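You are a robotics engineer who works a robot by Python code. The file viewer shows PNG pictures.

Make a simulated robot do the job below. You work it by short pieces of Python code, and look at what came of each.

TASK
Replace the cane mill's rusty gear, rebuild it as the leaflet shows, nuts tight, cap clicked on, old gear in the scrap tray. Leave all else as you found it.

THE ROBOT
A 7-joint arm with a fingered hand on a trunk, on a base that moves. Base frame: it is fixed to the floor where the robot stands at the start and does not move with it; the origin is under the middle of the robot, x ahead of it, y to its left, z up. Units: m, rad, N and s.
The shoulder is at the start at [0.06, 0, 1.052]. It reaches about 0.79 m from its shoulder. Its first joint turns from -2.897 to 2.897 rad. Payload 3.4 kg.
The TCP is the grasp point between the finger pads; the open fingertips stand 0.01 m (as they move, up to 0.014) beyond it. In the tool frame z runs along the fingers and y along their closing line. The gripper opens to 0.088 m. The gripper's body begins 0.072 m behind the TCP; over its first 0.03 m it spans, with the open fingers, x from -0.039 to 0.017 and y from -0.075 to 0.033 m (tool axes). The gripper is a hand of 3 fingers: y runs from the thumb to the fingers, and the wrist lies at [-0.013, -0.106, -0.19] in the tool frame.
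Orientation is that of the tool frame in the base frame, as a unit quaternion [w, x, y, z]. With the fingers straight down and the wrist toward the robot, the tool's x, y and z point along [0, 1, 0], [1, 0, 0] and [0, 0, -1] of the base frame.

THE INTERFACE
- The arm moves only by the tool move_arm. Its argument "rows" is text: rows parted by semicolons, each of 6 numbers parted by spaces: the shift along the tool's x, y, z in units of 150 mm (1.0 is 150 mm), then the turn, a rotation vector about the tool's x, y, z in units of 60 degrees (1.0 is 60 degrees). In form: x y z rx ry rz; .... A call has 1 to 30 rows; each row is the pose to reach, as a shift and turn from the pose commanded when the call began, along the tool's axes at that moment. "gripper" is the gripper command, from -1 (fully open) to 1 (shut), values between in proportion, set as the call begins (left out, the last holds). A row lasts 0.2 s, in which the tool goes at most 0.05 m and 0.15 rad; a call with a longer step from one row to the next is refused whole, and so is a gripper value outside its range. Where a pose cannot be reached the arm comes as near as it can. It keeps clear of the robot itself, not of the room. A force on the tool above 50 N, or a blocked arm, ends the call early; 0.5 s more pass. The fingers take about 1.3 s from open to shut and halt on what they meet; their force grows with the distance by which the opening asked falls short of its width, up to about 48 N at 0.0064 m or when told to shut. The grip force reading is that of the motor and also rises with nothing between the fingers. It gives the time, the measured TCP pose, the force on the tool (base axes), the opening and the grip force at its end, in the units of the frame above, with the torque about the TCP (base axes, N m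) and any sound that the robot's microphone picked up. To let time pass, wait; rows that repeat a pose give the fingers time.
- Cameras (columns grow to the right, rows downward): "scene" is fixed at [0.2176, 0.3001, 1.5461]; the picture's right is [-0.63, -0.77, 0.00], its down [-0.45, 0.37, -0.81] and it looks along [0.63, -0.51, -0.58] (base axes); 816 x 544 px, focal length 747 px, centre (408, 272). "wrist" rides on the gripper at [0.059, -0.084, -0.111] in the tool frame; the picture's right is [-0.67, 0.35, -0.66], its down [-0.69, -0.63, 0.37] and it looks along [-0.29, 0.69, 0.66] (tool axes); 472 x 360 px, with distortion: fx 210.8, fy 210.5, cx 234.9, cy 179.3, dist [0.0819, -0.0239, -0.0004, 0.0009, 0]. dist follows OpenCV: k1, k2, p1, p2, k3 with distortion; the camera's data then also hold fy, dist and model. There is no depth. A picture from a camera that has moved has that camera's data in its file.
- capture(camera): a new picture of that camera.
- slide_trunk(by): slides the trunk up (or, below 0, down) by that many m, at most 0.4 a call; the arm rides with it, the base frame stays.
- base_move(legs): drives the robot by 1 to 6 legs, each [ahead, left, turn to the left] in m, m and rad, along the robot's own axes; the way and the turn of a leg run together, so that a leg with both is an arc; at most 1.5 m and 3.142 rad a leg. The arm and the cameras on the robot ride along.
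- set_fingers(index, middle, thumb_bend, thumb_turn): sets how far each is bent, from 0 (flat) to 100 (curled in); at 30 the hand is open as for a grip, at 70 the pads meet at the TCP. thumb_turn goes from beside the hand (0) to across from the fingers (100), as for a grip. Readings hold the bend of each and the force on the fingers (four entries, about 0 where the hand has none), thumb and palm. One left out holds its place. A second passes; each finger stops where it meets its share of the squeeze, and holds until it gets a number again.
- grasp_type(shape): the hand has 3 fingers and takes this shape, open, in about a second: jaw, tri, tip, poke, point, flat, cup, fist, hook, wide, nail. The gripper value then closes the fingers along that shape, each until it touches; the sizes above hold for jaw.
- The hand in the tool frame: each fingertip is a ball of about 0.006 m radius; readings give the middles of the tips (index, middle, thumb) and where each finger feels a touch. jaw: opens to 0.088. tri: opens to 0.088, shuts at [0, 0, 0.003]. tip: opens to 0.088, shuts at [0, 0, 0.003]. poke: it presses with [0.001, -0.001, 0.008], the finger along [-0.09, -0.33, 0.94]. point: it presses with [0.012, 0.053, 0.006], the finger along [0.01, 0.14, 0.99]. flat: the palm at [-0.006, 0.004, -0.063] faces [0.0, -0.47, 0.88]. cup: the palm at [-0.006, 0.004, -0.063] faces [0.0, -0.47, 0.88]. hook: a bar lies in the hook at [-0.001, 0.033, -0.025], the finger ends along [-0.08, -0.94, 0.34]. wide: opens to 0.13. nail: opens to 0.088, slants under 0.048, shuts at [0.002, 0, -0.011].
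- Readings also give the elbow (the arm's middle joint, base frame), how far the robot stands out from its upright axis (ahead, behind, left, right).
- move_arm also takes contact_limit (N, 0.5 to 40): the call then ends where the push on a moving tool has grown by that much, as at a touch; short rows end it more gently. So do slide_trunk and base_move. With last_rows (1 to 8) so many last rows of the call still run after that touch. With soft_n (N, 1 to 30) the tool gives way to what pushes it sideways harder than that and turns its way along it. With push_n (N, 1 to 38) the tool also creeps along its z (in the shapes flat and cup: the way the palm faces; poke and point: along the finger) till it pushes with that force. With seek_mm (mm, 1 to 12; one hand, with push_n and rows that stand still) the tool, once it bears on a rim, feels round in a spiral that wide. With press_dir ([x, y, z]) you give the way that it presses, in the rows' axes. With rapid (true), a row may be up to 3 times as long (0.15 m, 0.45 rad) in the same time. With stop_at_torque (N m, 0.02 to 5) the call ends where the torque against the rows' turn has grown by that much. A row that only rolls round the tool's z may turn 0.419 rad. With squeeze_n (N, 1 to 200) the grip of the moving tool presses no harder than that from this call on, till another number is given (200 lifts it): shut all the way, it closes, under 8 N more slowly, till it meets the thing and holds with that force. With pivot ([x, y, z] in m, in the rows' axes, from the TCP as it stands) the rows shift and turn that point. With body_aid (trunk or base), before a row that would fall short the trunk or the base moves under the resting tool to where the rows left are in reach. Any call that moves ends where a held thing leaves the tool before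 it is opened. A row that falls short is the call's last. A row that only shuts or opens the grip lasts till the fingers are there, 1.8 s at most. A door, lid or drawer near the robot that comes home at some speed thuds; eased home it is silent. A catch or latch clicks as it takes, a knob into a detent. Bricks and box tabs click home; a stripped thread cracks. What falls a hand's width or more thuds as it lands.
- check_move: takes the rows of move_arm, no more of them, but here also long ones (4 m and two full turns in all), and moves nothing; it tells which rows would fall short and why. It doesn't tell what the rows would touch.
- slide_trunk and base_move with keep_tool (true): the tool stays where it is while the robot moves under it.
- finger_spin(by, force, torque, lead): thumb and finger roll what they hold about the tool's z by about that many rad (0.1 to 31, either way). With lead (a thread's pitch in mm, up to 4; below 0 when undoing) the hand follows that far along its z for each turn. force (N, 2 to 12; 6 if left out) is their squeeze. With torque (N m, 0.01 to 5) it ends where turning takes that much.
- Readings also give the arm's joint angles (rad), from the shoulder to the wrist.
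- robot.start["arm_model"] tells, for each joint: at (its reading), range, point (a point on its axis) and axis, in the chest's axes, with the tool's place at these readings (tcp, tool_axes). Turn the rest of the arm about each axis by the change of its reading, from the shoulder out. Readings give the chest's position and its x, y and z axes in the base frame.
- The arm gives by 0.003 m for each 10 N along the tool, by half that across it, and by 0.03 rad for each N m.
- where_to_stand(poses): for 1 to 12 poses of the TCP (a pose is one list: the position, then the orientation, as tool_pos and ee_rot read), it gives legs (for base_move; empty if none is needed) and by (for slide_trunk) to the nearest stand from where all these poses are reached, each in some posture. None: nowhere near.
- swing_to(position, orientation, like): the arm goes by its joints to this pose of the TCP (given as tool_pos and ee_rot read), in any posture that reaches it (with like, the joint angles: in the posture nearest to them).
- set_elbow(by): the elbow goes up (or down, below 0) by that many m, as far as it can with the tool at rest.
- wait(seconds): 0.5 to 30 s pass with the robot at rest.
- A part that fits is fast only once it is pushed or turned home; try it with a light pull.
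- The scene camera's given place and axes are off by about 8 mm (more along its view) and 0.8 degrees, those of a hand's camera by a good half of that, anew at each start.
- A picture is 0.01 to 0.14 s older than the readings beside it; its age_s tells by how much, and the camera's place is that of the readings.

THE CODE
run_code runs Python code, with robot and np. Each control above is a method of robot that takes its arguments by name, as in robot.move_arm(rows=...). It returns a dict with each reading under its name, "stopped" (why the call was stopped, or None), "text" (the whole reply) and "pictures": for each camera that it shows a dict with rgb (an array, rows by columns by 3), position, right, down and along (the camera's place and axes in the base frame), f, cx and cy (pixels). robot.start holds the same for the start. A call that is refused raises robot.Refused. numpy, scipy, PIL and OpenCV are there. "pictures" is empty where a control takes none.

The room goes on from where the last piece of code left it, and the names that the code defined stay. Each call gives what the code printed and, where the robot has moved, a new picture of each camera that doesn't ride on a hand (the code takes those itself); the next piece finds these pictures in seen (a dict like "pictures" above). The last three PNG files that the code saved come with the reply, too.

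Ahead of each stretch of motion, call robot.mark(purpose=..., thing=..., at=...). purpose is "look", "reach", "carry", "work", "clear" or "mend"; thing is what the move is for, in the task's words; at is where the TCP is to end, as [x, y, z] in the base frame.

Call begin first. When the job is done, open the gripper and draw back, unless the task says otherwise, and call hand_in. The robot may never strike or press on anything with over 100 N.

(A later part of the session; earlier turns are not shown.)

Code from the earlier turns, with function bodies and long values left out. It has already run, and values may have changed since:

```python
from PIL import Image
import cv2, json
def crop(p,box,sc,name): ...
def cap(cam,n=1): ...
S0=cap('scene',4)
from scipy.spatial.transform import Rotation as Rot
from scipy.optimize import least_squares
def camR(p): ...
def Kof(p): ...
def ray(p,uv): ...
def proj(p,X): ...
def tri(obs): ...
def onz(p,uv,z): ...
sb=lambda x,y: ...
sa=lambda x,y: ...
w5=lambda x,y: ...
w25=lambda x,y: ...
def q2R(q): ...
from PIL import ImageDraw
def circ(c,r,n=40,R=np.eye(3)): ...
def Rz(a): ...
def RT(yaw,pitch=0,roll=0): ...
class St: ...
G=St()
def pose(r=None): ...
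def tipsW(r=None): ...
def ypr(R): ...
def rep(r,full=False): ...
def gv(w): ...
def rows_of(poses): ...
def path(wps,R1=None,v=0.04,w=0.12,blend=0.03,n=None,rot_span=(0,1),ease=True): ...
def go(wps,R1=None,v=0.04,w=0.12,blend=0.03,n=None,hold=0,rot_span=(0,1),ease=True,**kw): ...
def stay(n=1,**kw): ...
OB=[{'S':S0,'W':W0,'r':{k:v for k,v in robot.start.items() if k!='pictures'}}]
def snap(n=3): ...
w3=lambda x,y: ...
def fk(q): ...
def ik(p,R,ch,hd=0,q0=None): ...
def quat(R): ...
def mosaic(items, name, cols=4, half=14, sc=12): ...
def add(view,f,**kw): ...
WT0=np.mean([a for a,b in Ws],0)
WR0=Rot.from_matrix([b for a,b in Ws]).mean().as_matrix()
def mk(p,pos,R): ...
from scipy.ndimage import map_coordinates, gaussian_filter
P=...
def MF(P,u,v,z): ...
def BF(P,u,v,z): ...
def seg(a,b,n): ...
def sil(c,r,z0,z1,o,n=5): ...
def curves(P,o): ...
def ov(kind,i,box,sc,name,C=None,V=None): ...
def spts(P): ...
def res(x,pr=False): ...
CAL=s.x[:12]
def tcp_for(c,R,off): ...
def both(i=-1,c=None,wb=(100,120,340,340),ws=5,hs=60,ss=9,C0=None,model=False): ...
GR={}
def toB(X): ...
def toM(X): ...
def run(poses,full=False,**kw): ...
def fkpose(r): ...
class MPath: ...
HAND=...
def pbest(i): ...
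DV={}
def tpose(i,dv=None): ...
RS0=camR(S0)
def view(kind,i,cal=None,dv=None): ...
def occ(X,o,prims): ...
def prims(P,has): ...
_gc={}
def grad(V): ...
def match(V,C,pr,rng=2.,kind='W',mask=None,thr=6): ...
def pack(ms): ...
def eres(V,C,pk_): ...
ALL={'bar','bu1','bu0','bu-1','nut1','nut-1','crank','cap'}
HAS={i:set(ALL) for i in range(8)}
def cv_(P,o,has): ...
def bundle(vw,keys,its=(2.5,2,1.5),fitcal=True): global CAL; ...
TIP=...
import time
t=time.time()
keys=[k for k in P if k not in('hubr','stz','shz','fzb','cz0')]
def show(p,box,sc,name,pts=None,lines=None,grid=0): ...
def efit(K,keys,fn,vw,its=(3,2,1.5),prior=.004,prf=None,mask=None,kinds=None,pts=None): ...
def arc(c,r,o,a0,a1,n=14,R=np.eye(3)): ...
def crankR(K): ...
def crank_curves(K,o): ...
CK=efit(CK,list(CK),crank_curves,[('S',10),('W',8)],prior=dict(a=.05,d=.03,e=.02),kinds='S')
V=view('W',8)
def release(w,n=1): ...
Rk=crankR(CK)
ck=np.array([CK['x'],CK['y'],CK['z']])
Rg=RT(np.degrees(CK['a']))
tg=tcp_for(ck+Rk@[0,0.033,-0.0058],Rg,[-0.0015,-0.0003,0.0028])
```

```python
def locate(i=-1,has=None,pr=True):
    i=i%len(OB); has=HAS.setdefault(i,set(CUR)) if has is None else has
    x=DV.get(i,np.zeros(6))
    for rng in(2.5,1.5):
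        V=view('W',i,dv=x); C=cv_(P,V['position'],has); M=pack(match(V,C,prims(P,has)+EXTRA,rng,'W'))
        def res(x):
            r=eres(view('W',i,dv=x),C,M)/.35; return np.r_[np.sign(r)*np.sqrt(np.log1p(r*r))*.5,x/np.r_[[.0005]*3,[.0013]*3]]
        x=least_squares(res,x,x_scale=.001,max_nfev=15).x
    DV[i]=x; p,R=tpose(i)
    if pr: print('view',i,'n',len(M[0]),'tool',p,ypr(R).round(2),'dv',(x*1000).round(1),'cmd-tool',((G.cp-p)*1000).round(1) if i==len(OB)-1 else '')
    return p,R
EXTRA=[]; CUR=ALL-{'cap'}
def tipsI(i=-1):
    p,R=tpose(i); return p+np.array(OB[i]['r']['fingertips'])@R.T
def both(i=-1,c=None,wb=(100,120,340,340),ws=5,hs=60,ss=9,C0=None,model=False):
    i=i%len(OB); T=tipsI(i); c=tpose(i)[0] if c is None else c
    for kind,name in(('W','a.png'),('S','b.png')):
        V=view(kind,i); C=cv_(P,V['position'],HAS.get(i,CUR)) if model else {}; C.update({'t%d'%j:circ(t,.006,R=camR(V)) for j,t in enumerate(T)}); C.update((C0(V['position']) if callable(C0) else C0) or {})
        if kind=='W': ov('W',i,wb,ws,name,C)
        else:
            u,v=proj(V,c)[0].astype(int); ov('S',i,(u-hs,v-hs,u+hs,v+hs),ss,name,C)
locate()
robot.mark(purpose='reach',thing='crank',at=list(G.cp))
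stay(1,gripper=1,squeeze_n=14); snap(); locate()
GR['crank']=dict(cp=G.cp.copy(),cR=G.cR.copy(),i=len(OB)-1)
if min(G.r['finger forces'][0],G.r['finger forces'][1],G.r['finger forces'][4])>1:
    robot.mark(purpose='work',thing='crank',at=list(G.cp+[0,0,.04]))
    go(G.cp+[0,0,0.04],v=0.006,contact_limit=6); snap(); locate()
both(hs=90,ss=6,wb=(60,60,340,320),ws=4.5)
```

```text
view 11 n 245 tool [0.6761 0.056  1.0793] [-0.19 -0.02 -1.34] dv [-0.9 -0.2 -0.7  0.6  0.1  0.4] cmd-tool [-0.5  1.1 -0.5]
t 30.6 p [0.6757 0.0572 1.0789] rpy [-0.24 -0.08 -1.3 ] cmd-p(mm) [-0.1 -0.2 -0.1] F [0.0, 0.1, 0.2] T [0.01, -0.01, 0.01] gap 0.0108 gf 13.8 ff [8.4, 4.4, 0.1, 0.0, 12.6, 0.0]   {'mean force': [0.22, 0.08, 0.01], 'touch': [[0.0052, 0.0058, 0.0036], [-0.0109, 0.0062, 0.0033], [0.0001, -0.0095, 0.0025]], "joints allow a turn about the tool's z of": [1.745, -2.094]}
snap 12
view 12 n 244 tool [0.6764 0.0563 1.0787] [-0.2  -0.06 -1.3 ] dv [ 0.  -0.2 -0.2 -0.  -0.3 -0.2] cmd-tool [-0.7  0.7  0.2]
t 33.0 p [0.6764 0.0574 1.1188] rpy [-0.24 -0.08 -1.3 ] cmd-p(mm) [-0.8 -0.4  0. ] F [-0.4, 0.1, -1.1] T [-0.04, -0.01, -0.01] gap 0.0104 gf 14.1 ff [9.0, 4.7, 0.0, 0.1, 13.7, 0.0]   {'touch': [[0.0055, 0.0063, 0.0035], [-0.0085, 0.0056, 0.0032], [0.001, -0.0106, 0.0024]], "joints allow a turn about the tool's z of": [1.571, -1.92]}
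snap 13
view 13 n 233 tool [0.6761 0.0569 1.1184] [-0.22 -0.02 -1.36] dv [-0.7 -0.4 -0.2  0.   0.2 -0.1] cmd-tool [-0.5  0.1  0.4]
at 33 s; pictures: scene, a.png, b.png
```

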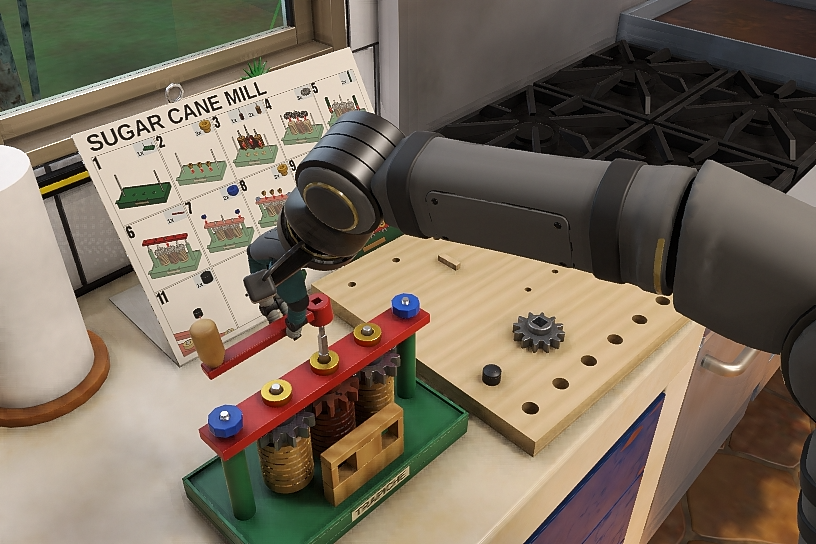

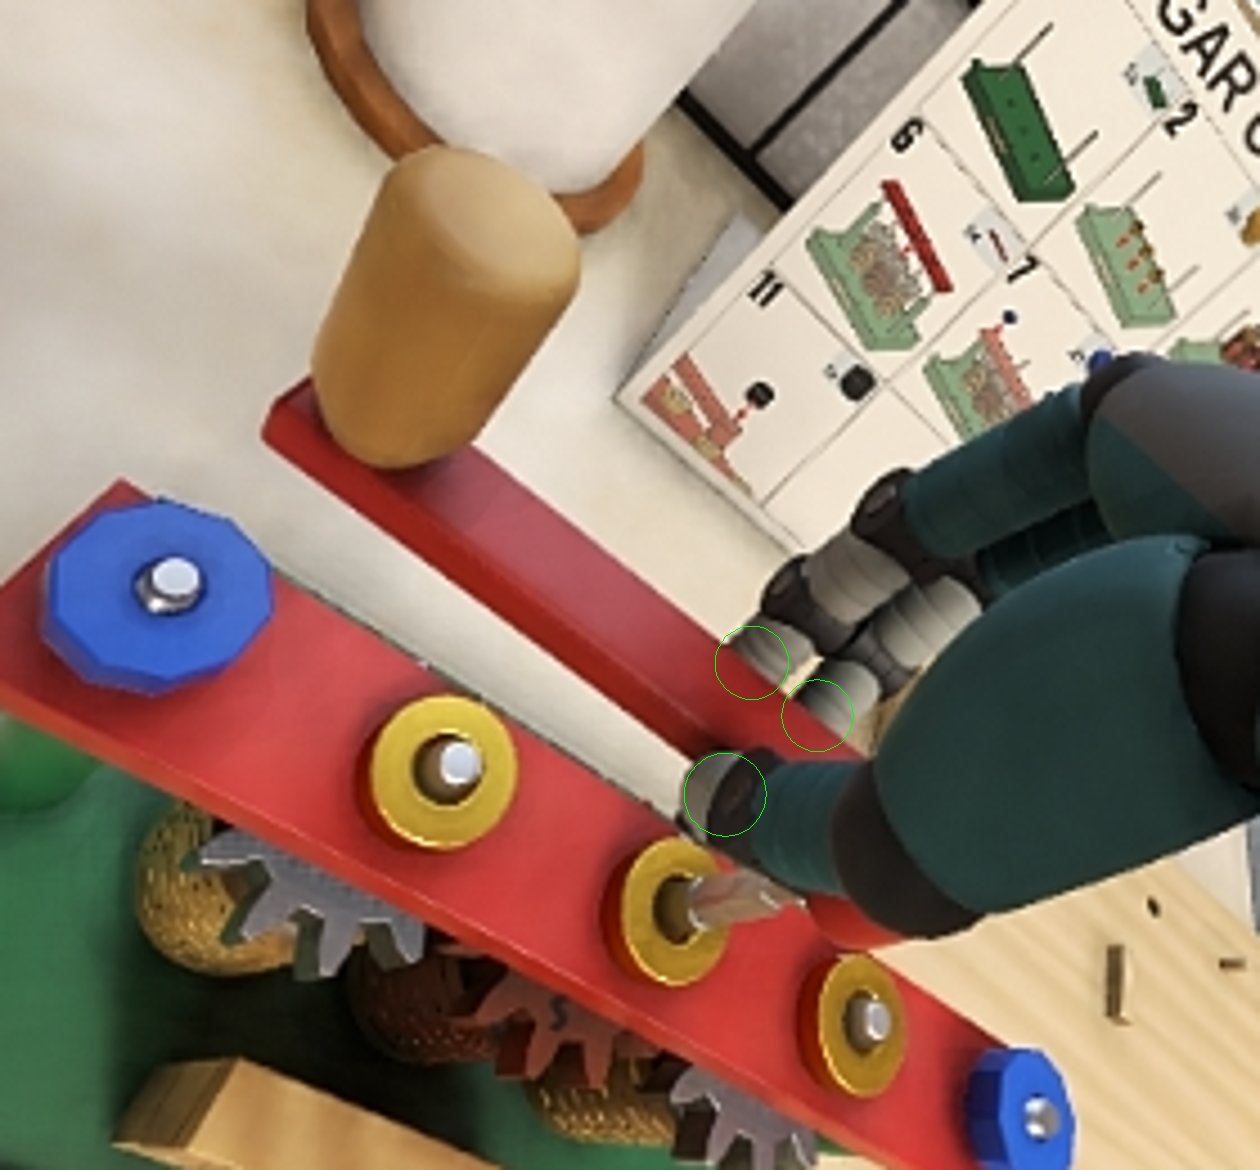

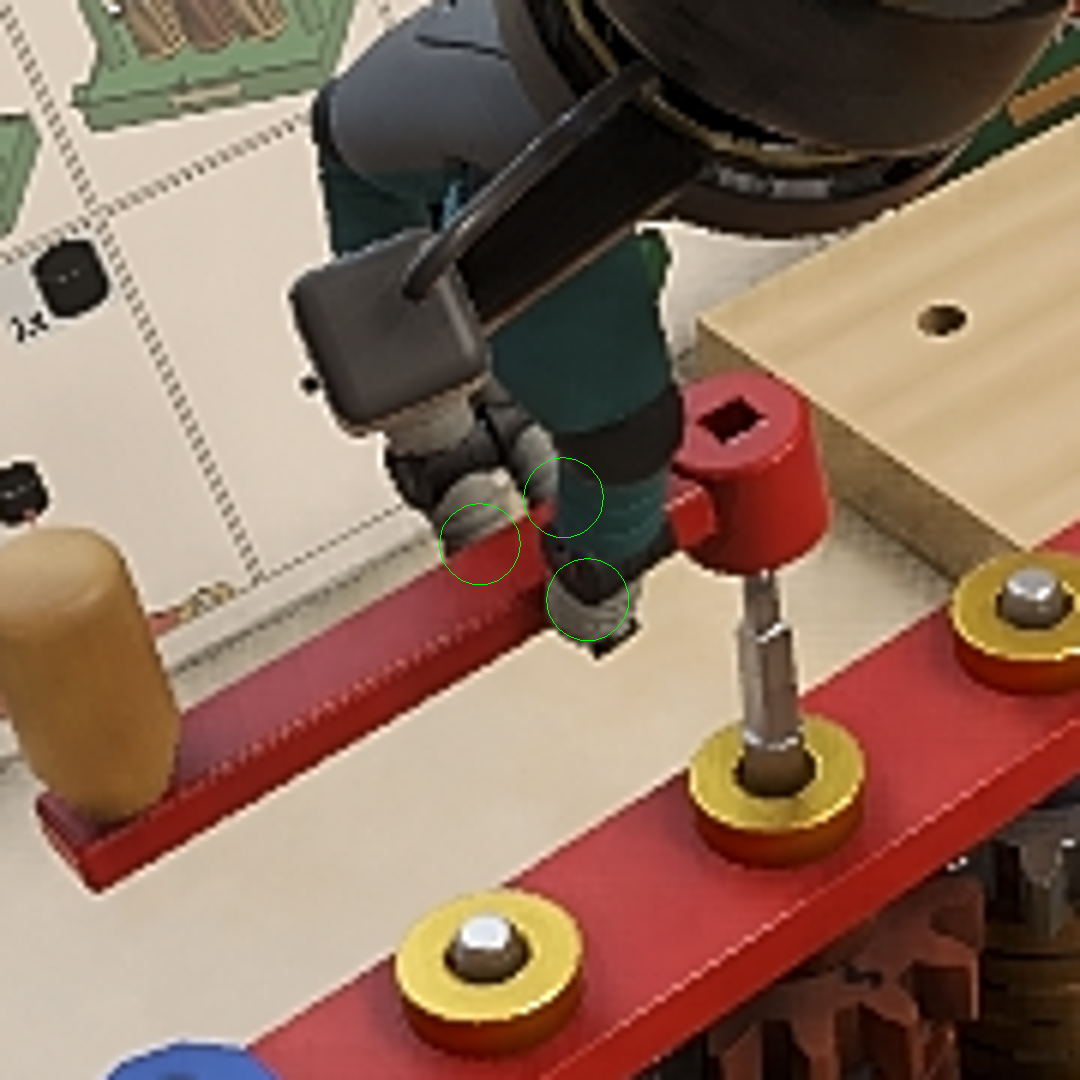

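```python
K=dict(CK); K.update(z=CK['z']+.0435,d=-.17,a=0.0,x=CK['x']+.001)
print(tri([(view('S',13),(proj(view('S',13),tpose(13)[0])[0].astype(int)-90)+np.array([98,892])/6),(view('W',13),(60+263/4.5,60+436/4.5))]))
def hmask(uv,n,V,v):
    p,R=tpose(v[1]); 
    if v[0]=='W': return HAND.contains_points(uv)
    pts=[p+R@np.array(a) for a in [(0,-.016,.002),(0,-.025,-.02),(0,-.035,-.04),(0,-.04,-.06),(.059,-.084,-.111)]]; rad=[9,11,13,15,20]
    return np.any([np.linalg.norm(uv-proj(V,a)[0],axis=1)<r for a,r in zip(pts,rad)],0)
K=efit(K,['x','y','z','a','d','e'],crank_curves,[('S',13),('W',13)],its=(5,4,3,2,1.5),prior=dict(a=.05,d=.06,e=.05),kinds='S',mask=hmask)
both(hs=90,ss=6,wb=(60,60,340,320),ws=4.5,C0=lambda o:crank_curves(K,o))
```

```text
(array([0.6681, 0.1368, 1.1025]), [np.float64(0.1), np.float64(0.1)])
n [105, 67] cost 27.0 {'x': 0.6742, 'y': 0.0249, 'z': 1.1255, 'a': -0.0066, 'd': -0.1145, 'e': 0.0211}
at 33 s; pictures: a.png, b.png
```

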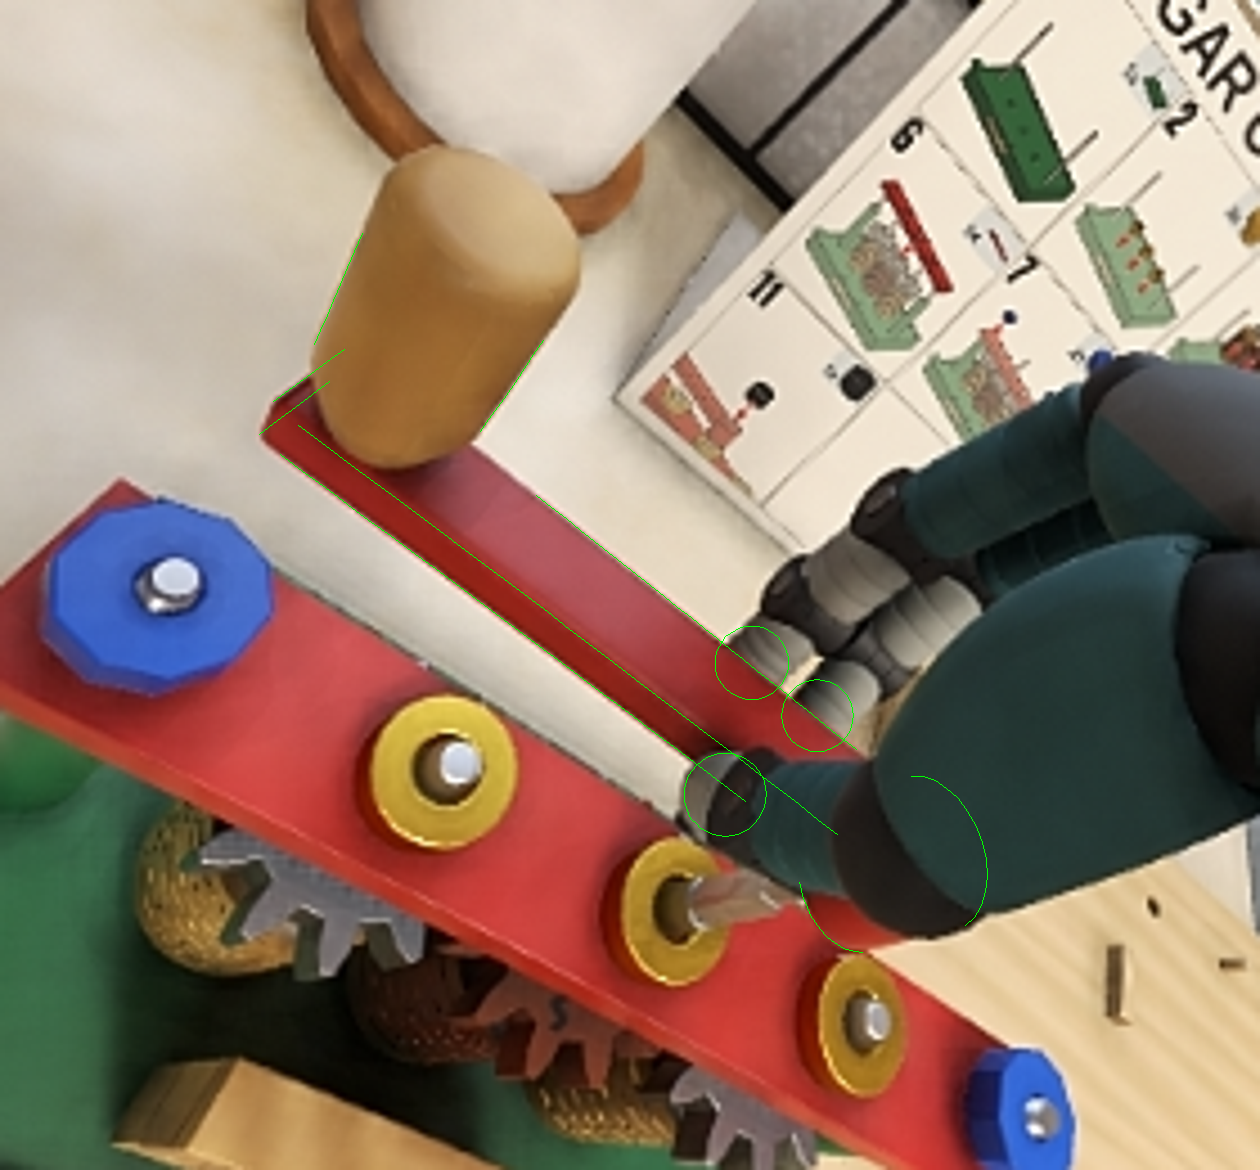

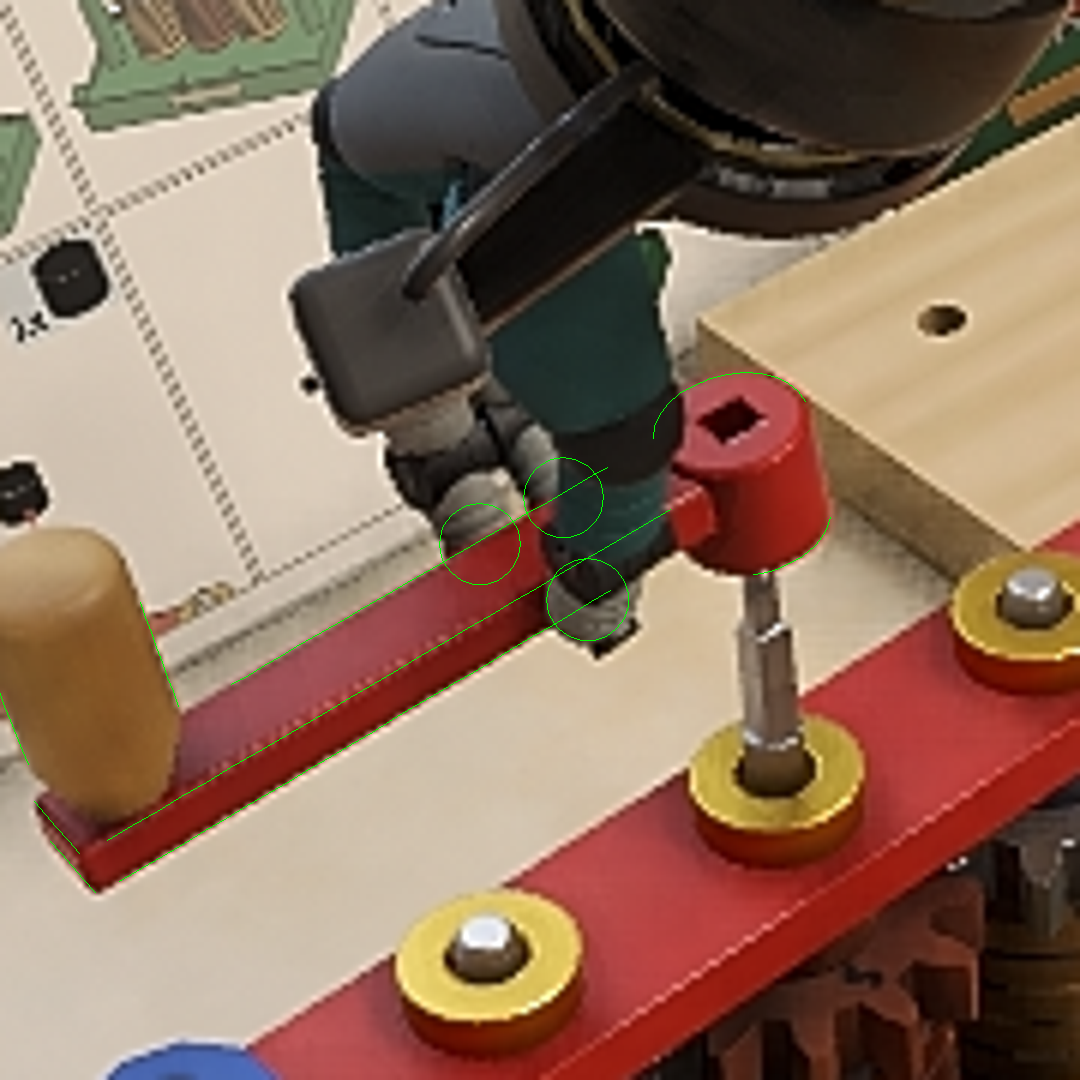

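```python
CUR=ALL-{'cap','crank'}; HAS[13]=set(CUR)
Rp=RT(-30); hub=BF(P,0.055,-0.283,0); tg=hub+Rz(-30)@[0,0.032,0]; tg[2]=P['bz']+0.0152; print(tg)
robot.mark(purpose='carry',thing='crank',at=list(tg))
go([G.cp+[0,0,0.035],[0.65,-0.16,1.14],tg+[0,0,0.12],tg+[0,0,0.01]],Rp,blend=[0.02,0.1,0.07],v=0.04,rot_span=(.15,.85))
go(tg+[0,0,-0.004],v=0.004,ease=False,contact_limit=2.5); snap(); locate()
both(hs=70,ss=8,wb=(60,60,340,320),ws=4.5)
```

```text
[ 0.6742 -0.4324  0.94  ]
t 38.0 p [ 0.6734 -0.4337  0.9507] rpy [ -0.02  -0.26 -30.  ] cmd-p(mm) [ 0.8  1.3 -0.7] F [0.6, 0.1, -0.1] T [-0.02, 0.0, 0.02] gap 0.0104 gf 13.7 ff [8.9, 4.7, 0.0, 0.0, 13.6, 0.0]   {'touch': [[0.0055, 0.0058, 0.003], [-0.0091, 0.0061, 0.0032], [0.0009, -0.01, 0.0024]], "joints allow a turn about the tool's z of": [1.571, -1.047]}
t 39.5 p [ 0.6731 -0.4329  0.942 ] rpy [ -0.02  -0.26 -30.  ] cmd-p(mm) [1.1 0.5 0. ] F [-0.3, -0.1, -0.5] T [0.01, 0.01, 0.0] gap 0.0104 gf 13.4 ff [9.0, 4.7, 0.1, 0.0, 14.0, 0.0] STOP stopped in row 4: the force on the tool changed by as much as was asked; the commanded pose now lies on the row's line, as far along as the tool got {'touch': [[0.0061, 0.0066, 0.0031], [-0.0091, 0.006, 0.0026], [0.0014, -0.0104, 0.0018]], "joints allow a turn about the tool's z of": [1.571, -1.047], 'stopped in row 4': "the force on the tool changed by as much as was asked; the commanded pose now lies on the row's line, as far along as the tool got"}
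snap 14
view 14 n 54 tool [ 0.6735 -0.4322  0.9407] [ -0.    -0.23 -30.01] dv [ 0.3  0.8 -1.1  0.1  0.4  0.7] cmd-tool [ 0.7 -0.2  1.3]
at 40 s; pictures: scene, a.png, b.png
```

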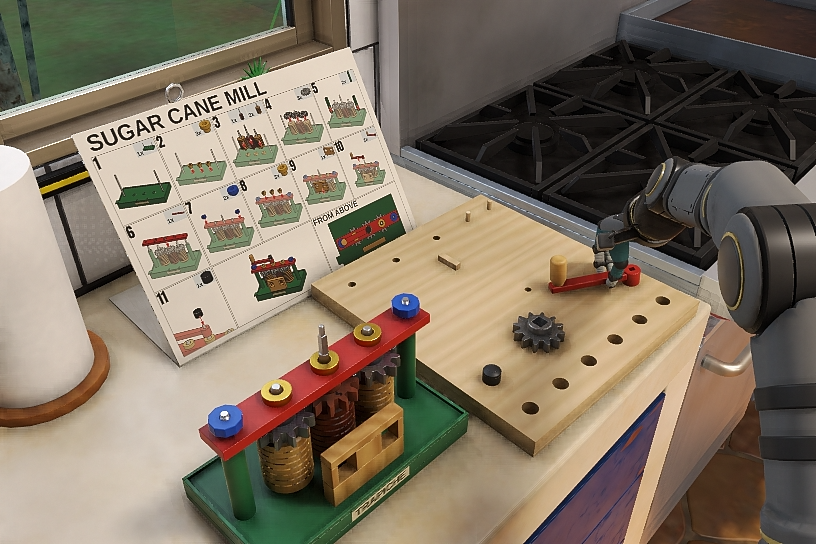

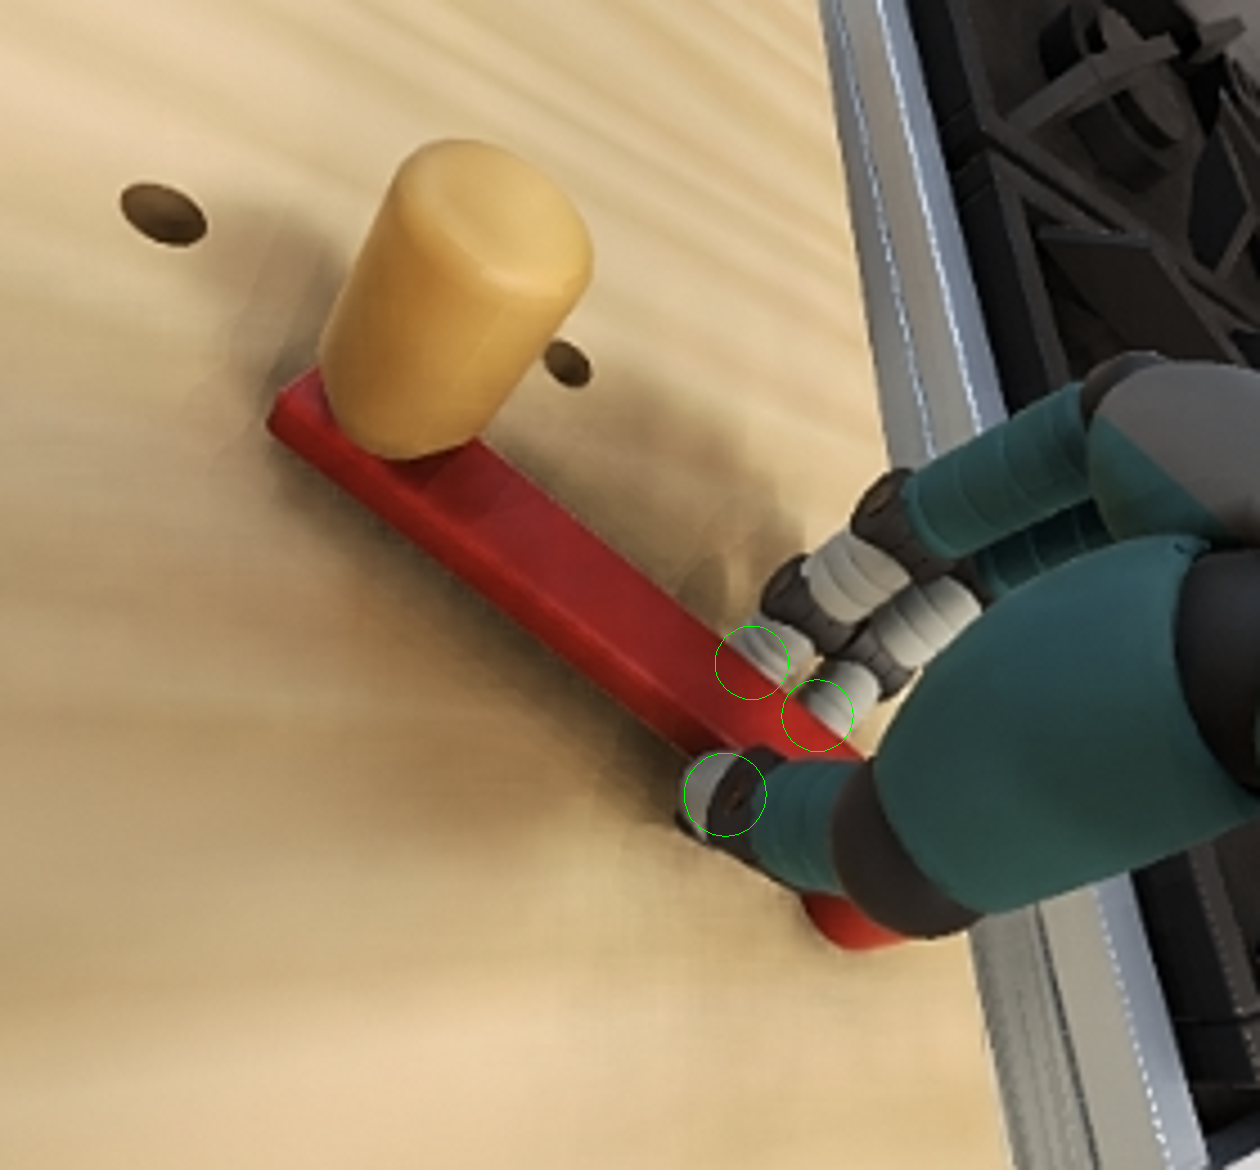

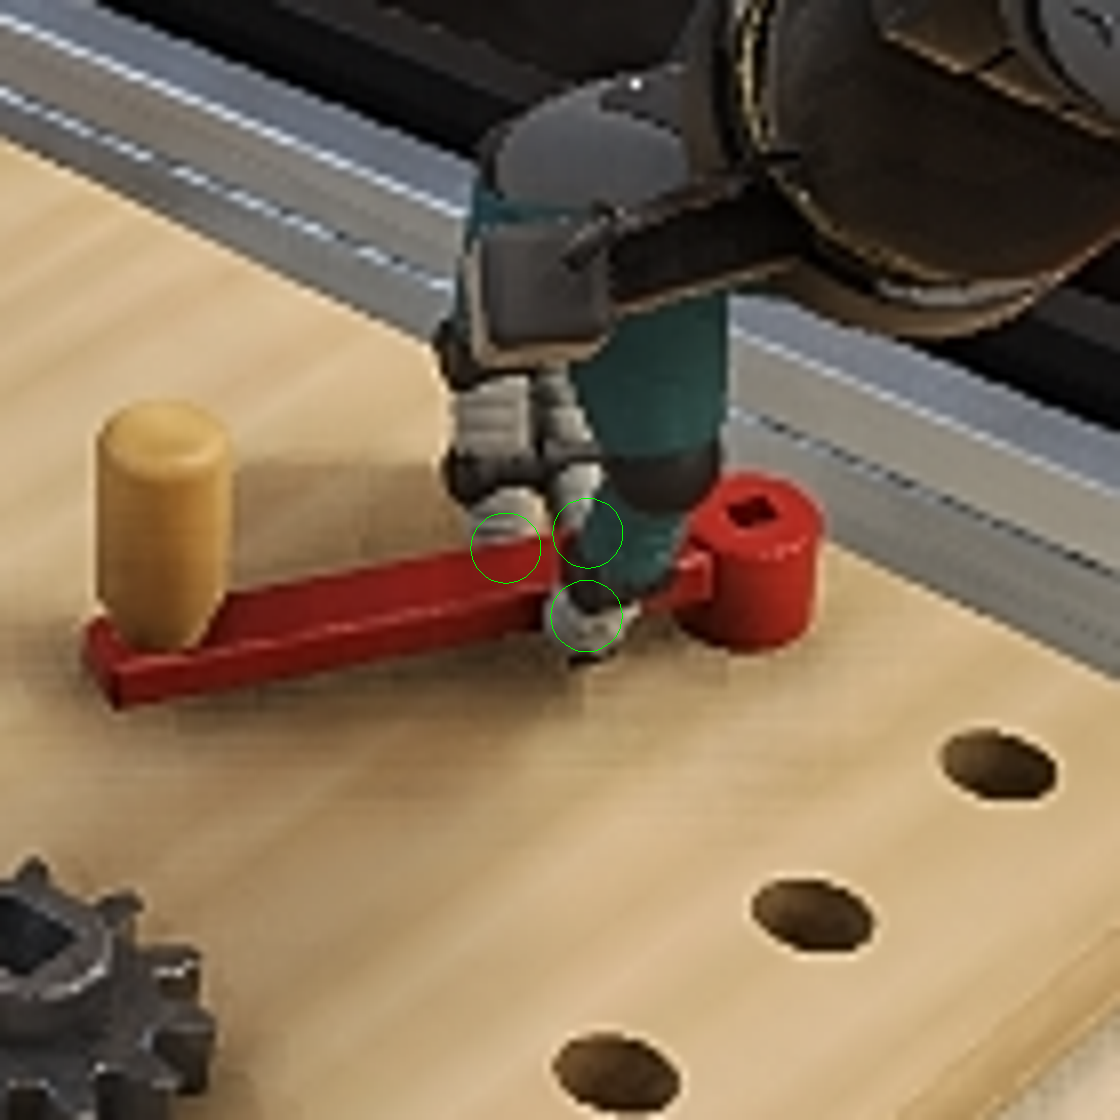

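```python
GR['crank_park']=dict(cp=G.cp.copy(),cR=G.cR.copy(),i=14)
YM=np.degrees(P['myaw']); RM=RT(YM); OFF=np.array([-0.002,-0.0008,0.])
def butg(s,z=1.0542): return tcp_for(MF(P,0,s*P['pr'],z),RM,OFF)
robot.mark(purpose='clear',thing='crank',at=list(G.cp+[0,0,.05])); release(0.046)
tg=butg(-1); print(tg)
robot.mark(purpose='reach',thing='right bushing',at=list(tg))
go([G.cp+[0,0,0.15],[tg[0],tg[1],1.115],tg],RM,blend=[0.09,0.035],v=0.045,rot_span=(.15,.85)); snap(); locate()
both(model=True)
```

```text
t 41.0 p [ 0.6731 -0.4329  0.9422] rpy [ -0.02  -0.26 -30.  ] cmd-p(mm) [ 1.1  0.5 -0.2] F [-0.6, 0.4, -0.1] T [0.02, -0.01, 0.01] gap 0.0446 gf 0.0 ff [0.0, 0.0, 0.0, 0.0, 0.0, 0.0]   {'mean force': [0.43, 0.1, 0.07], "joints allow a turn about the tool's z of": [1.571, -1.047]}
[ 0.6816 -0.0316  1.0542]
t 45.1 p [ 0.6822 -0.03    1.0535] rpy [ 0.07 -0.25  6.08] cmd-p(mm) [-0.6 -1.6  0.7] F [0.1, -0.3, -0.1] T [0.0, 0.01, 0.0] gap 0.0449 gf 0.0 ff [0.0, 0.0, 0.0, 0.1, 0.0, 0.0]   {"joints allow a turn about the tool's z of": [2.094, -2.094]}
snap 15
view 15 n 214 tool [ 0.6815 -0.0306  1.0529] [-0.12 -0.15  6.1 ] dv [-0.3 -0.7 -0.6 -2.1  0.7  1.2] cmd-tool [ 0.1 -1.1  1.3]
at 45 s; pictures: scene, a.png, b.png
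```

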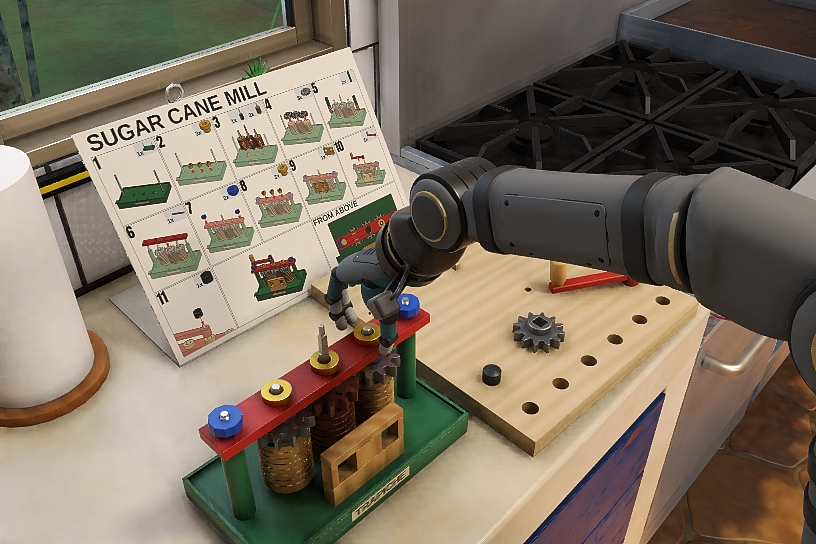

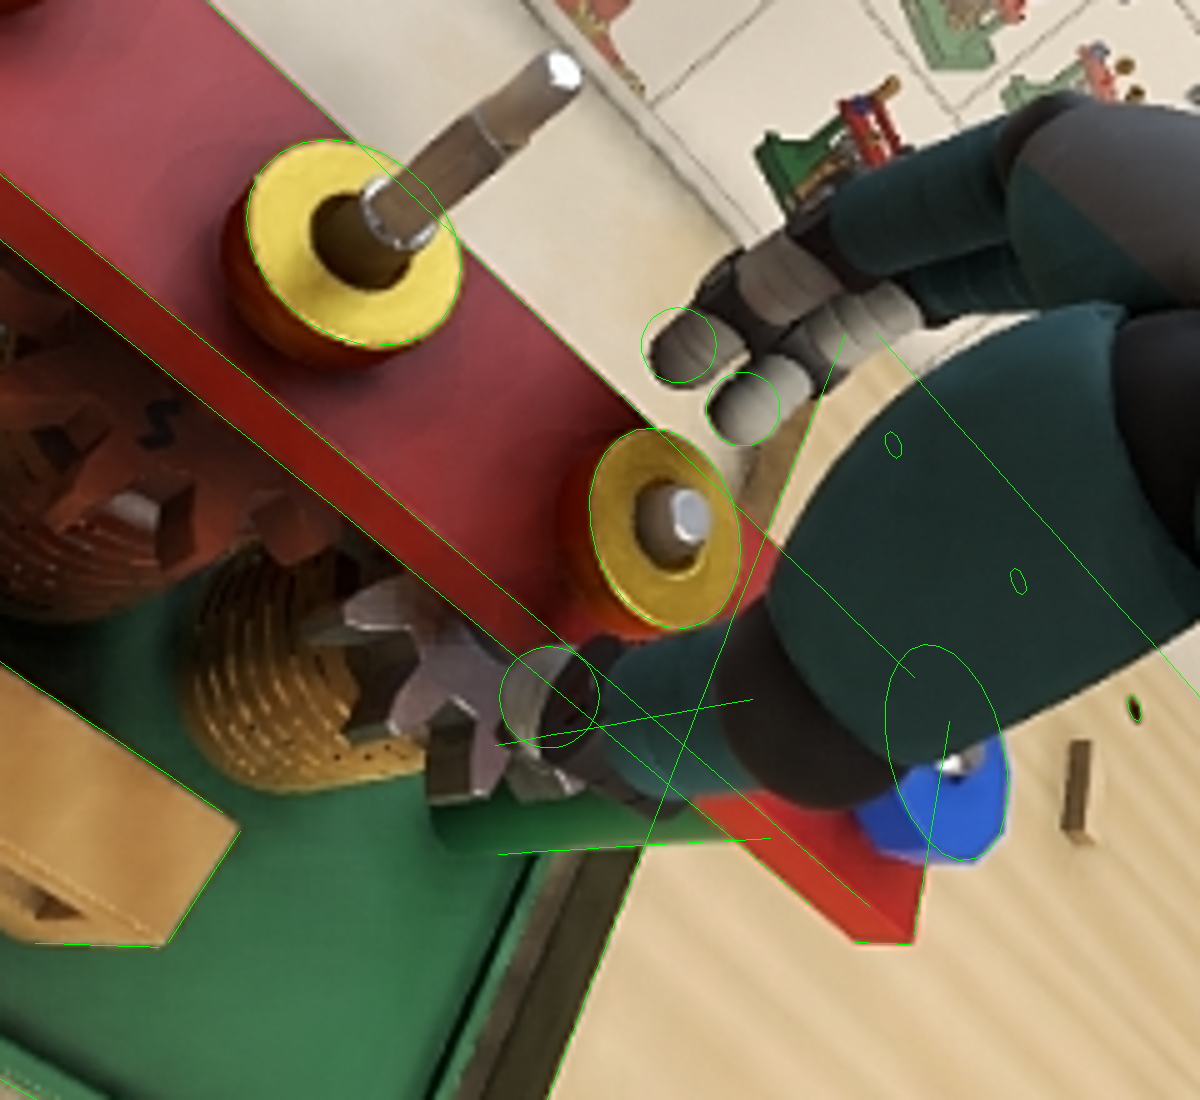

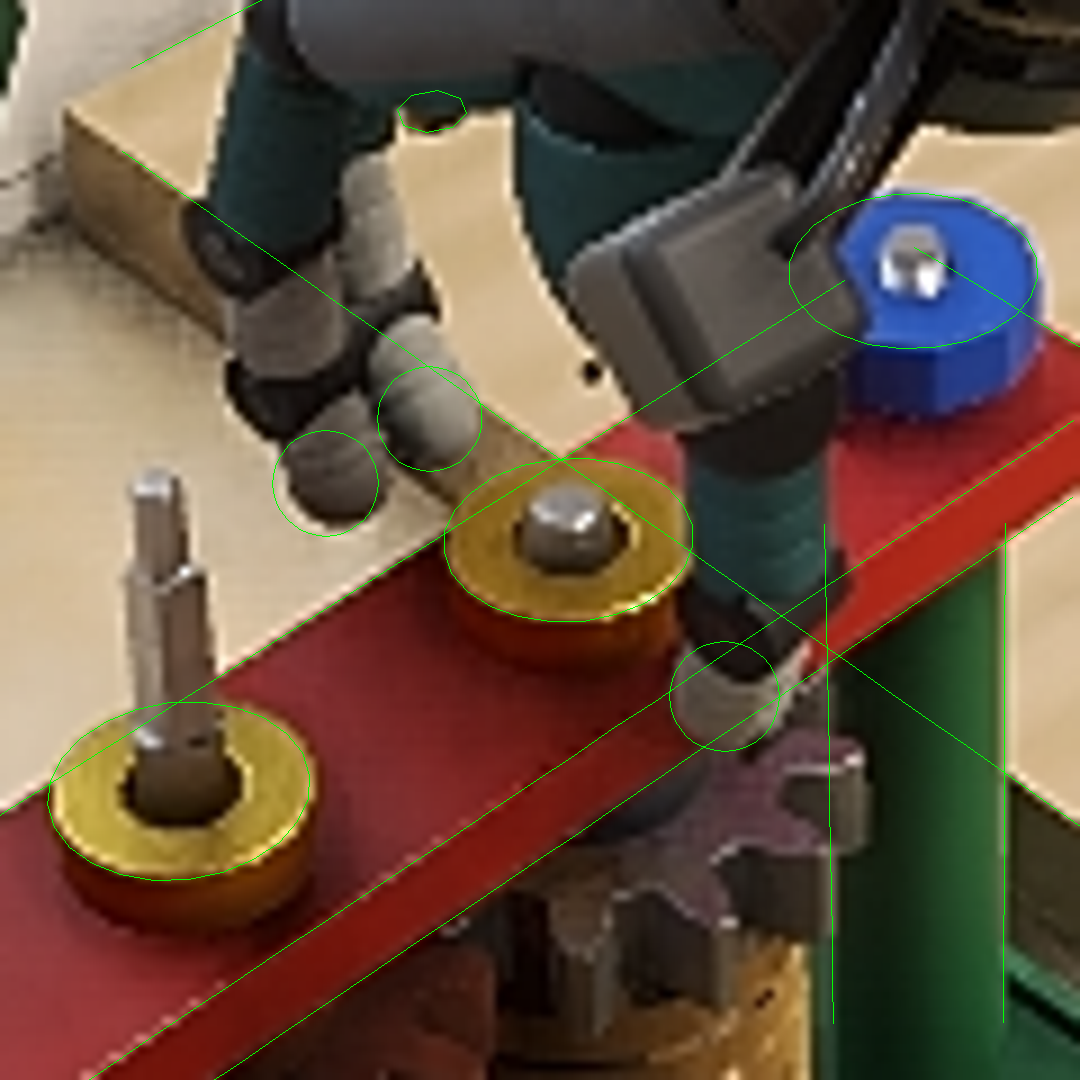

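```python
def sync(i=-1,rot=False):
    p,R=locate(i); G.cp=p.copy(); return p,R
def grip(tg,sq,R=None):
    return run([(np.array(tg),G.cR if R is None else R)]*2,gripper=1,squeeze_n=sq)
def centre3(r=None):
    r=r or G.r; T=np.array(r['fingertips'])[:,:2]; A=2*(T[1:]-T[0]); b=(T[1:]**2).sum(1)-(T[0]**2).sum(); c=np.linalg.solve(A,b); return c,np.linalg.norm(T[0]-c)
G.cp=tpose(15)[0].copy()
grip(butg(-1,1.0538),8); snap(); locate(); print(G.r['fingertips'],centre3())
ff=G.r['finger forces']
if min(ff[0]+ff[1],ff[4])>2:
    robot.mark(purpose='work',thing='right bushing',at=list(G.cp+[0,0,.03]))
    go(G.cp+[0,0,0.032],v=0.006,contact_limit=6); CUR=CUR-{'bu-1'}; snap(); locate()
both()
```

```text
t 46.0 p [ 0.683  -0.0329  1.0549] rpy [-0.02 -0.32  6.08] cmd-p(mm) [-1.4  1.3 -1.1] F [0.8, -0.3, 1.8] T [-0.01, -0.05, 0.05] gap 0.0249 gf 0.0 ff [1.7, 1.0, 0.0, 0.1, 1.0, 0.0]   {'touch': [[0.0048, 0.0164, 0.0078], [-0.0121, 0.0165, 0.0108], [0.0013, -0.0182, 0.006]], "joints allow a turn about the tool's z of": [2.094, -2.094]}
snap 16
view 16 n 216 tool [ 0.6818 -0.0325  1.054 ] [-0.13 -0.21  6.11] dv [-0.3  0.7 -1.  -0.5  1.   0.2] cmd-tool [-0.2  0.8 -0.2]
[[0.0049, 0.0178, 0.0035], [-0.0094, 0.019, 0.0038], [-0.0001, -0.0199, 0.0032]] (array([-0.0038, -0.0002]), np.float64(0.0200213164034457))
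at 46 s; pictures: scene, a.png, b.png
```

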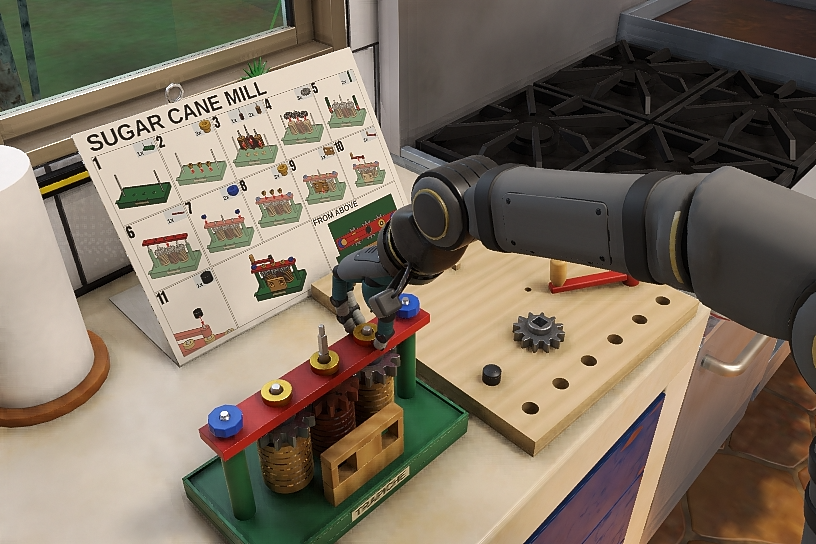

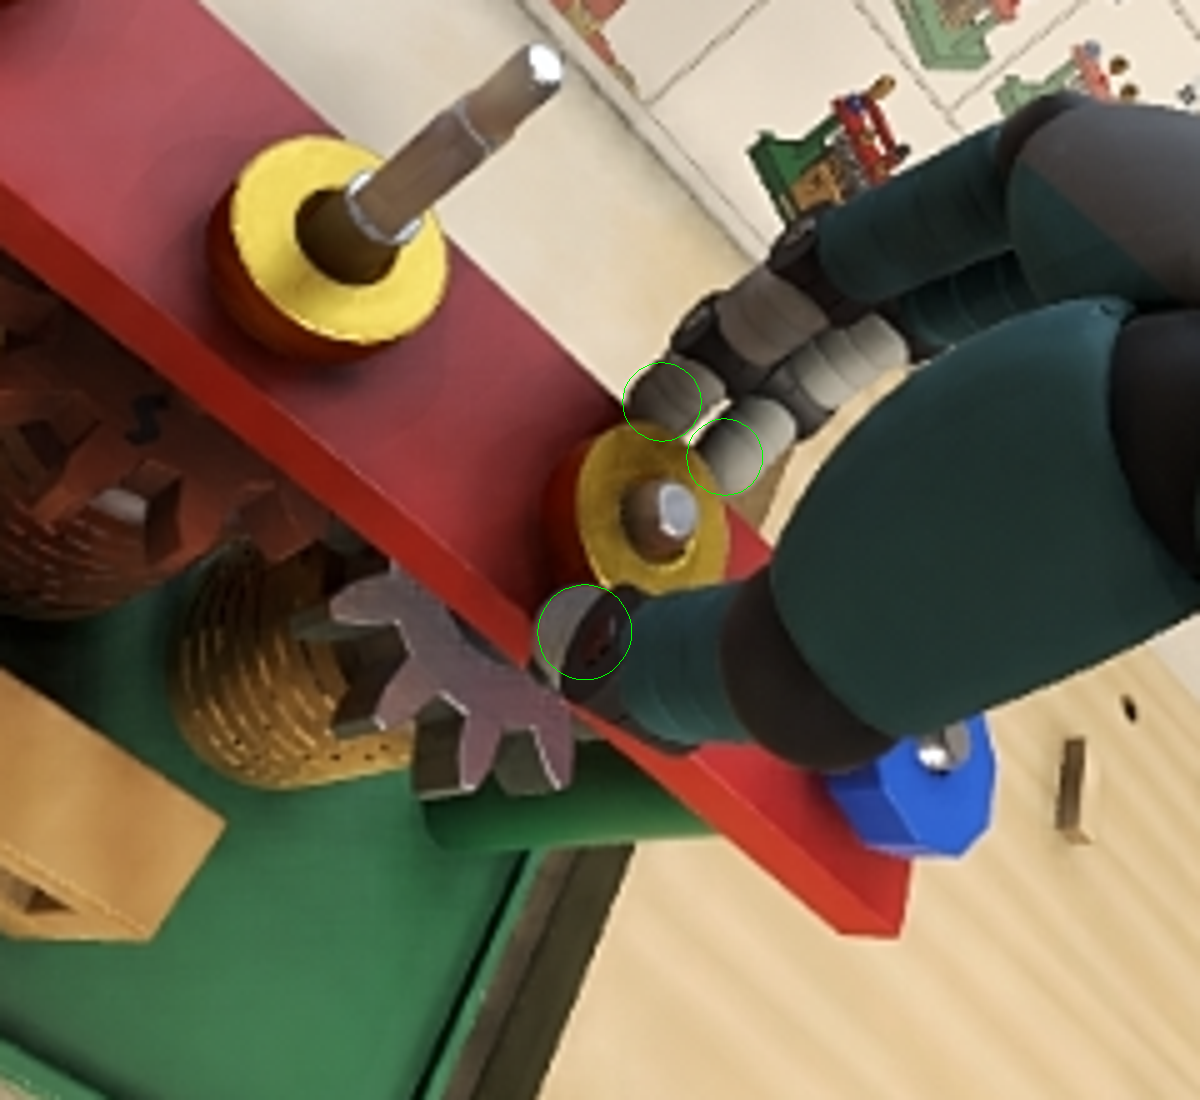

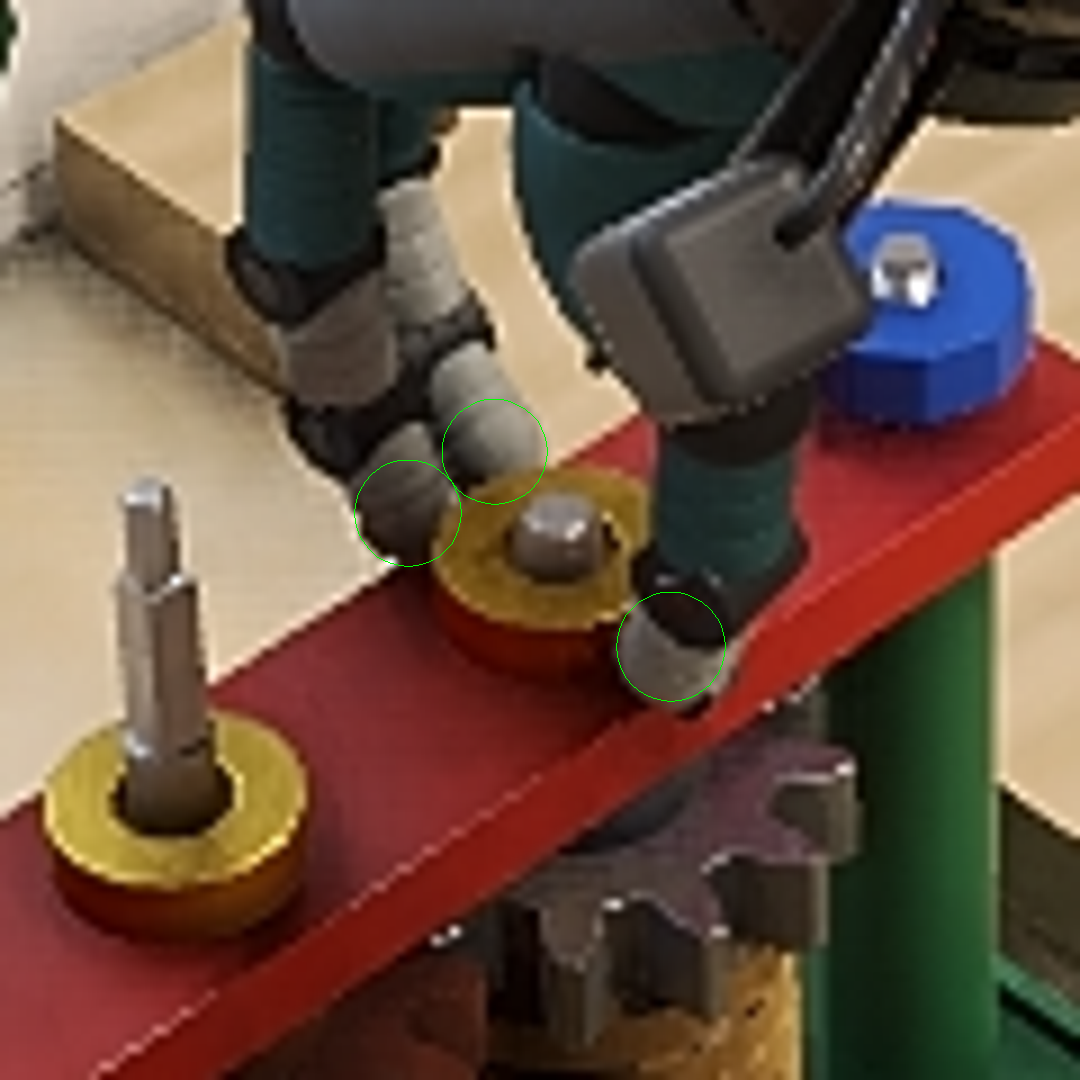

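```python
stay(1,gripper=1,squeeze_n=8); print(G.r['fingertips'],centre3())
ff=G.r['finger forces']
if min(ff[0]+ff[1],ff[4])>3:
    snap(); locate(); GR['bu-1']=dict(cp=G.cp.copy(),i=len(OB)-1)
    robot.mark(purpose='work',thing='right bushing',at=list(G.cp+[0,0,.03]))
    go(G.cp+[0,0,0.032],v=0.006,contact_limit=6); CUR=CUR-{'bu-1'}; snap(); locate(); print(G.r['fingertips'],centre3())
both()
```

```text
t 46.7 p [ 0.6834 -0.033   1.0548] rpy [-0.02 -0.32  6.  ] cmd-p(mm) [-1.8  1.4 -1. ] F [1.6, -1.2, 0.8] T [0.03, -0.07, -0.05] gap 0.0225 gf 7.7 ff [8.0, 2.4, 0.0, 0.1, 6.8, 0.0]   {'mean force': [1.95, -0.23, 1.77], 'touch': [[0.0057, 0.0149, 0.0083], [-0.0129, 0.0175, 0.0109], [-0.0028, -0.0191, 0.0066]], "joints allow a turn about the tool's z of": [2.094, -2.094]}
[[0.005, 0.0159, 0.0045], [-0.0086, 0.0192, 0.003], [-0.0007, -0.0192, 0.0032]] (array([-0.0061, -0.0003]), np.float64(0.019660447669133777))
snap 17
view 17 n 216 tool [ 0.6823 -0.0325  1.054 ] [-0.14 -0.22  6.06] dv [-0.2  0.8 -0.9 -0.8  0.9  0.5] cmd-tool [-0.7  0.9 -0.2]
t 48.8 p [ 0.6809 -0.0324  1.0859] rpy [ 0.07 -0.25  6.08] cmd-p(mm) [ 0.7  0.8 -0.1] F [-0.1, -0.3, -0.3] T [0.02, -0.02, -0.01] gap 0.0212 gf 5.7 ff [4.7, 1.5, 0.0, 0.0, 5.5, 0.0]   {'touch': [[0.0027, 0.0129, 0.0045], [-0.0068, 0.0115, 0.0019], [-0.0005, -0.0144, 0.0031]], "joints allow a turn about the tool's z of": [2.094, -1.92]}
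snap 18
view 18 n 220 tool [ 0.6814 -0.0324  1.0857] [-0.1  -0.15  6.11] dv [-0.2 -0.5 -0.1 -1.5  1.1 -0. ] cmd-tool [0.2 0.8 0.1]
[[0.0054, 0.0149, 0.0037], [-0.0101, 0.0167, 0.0032], [-0.0003, -0.0189, 0.002]] (array([-0.0043, -0.0008]), np.float64(0.018486591610246194))
at 49 s; pictures: scene, a.png, b.png
```

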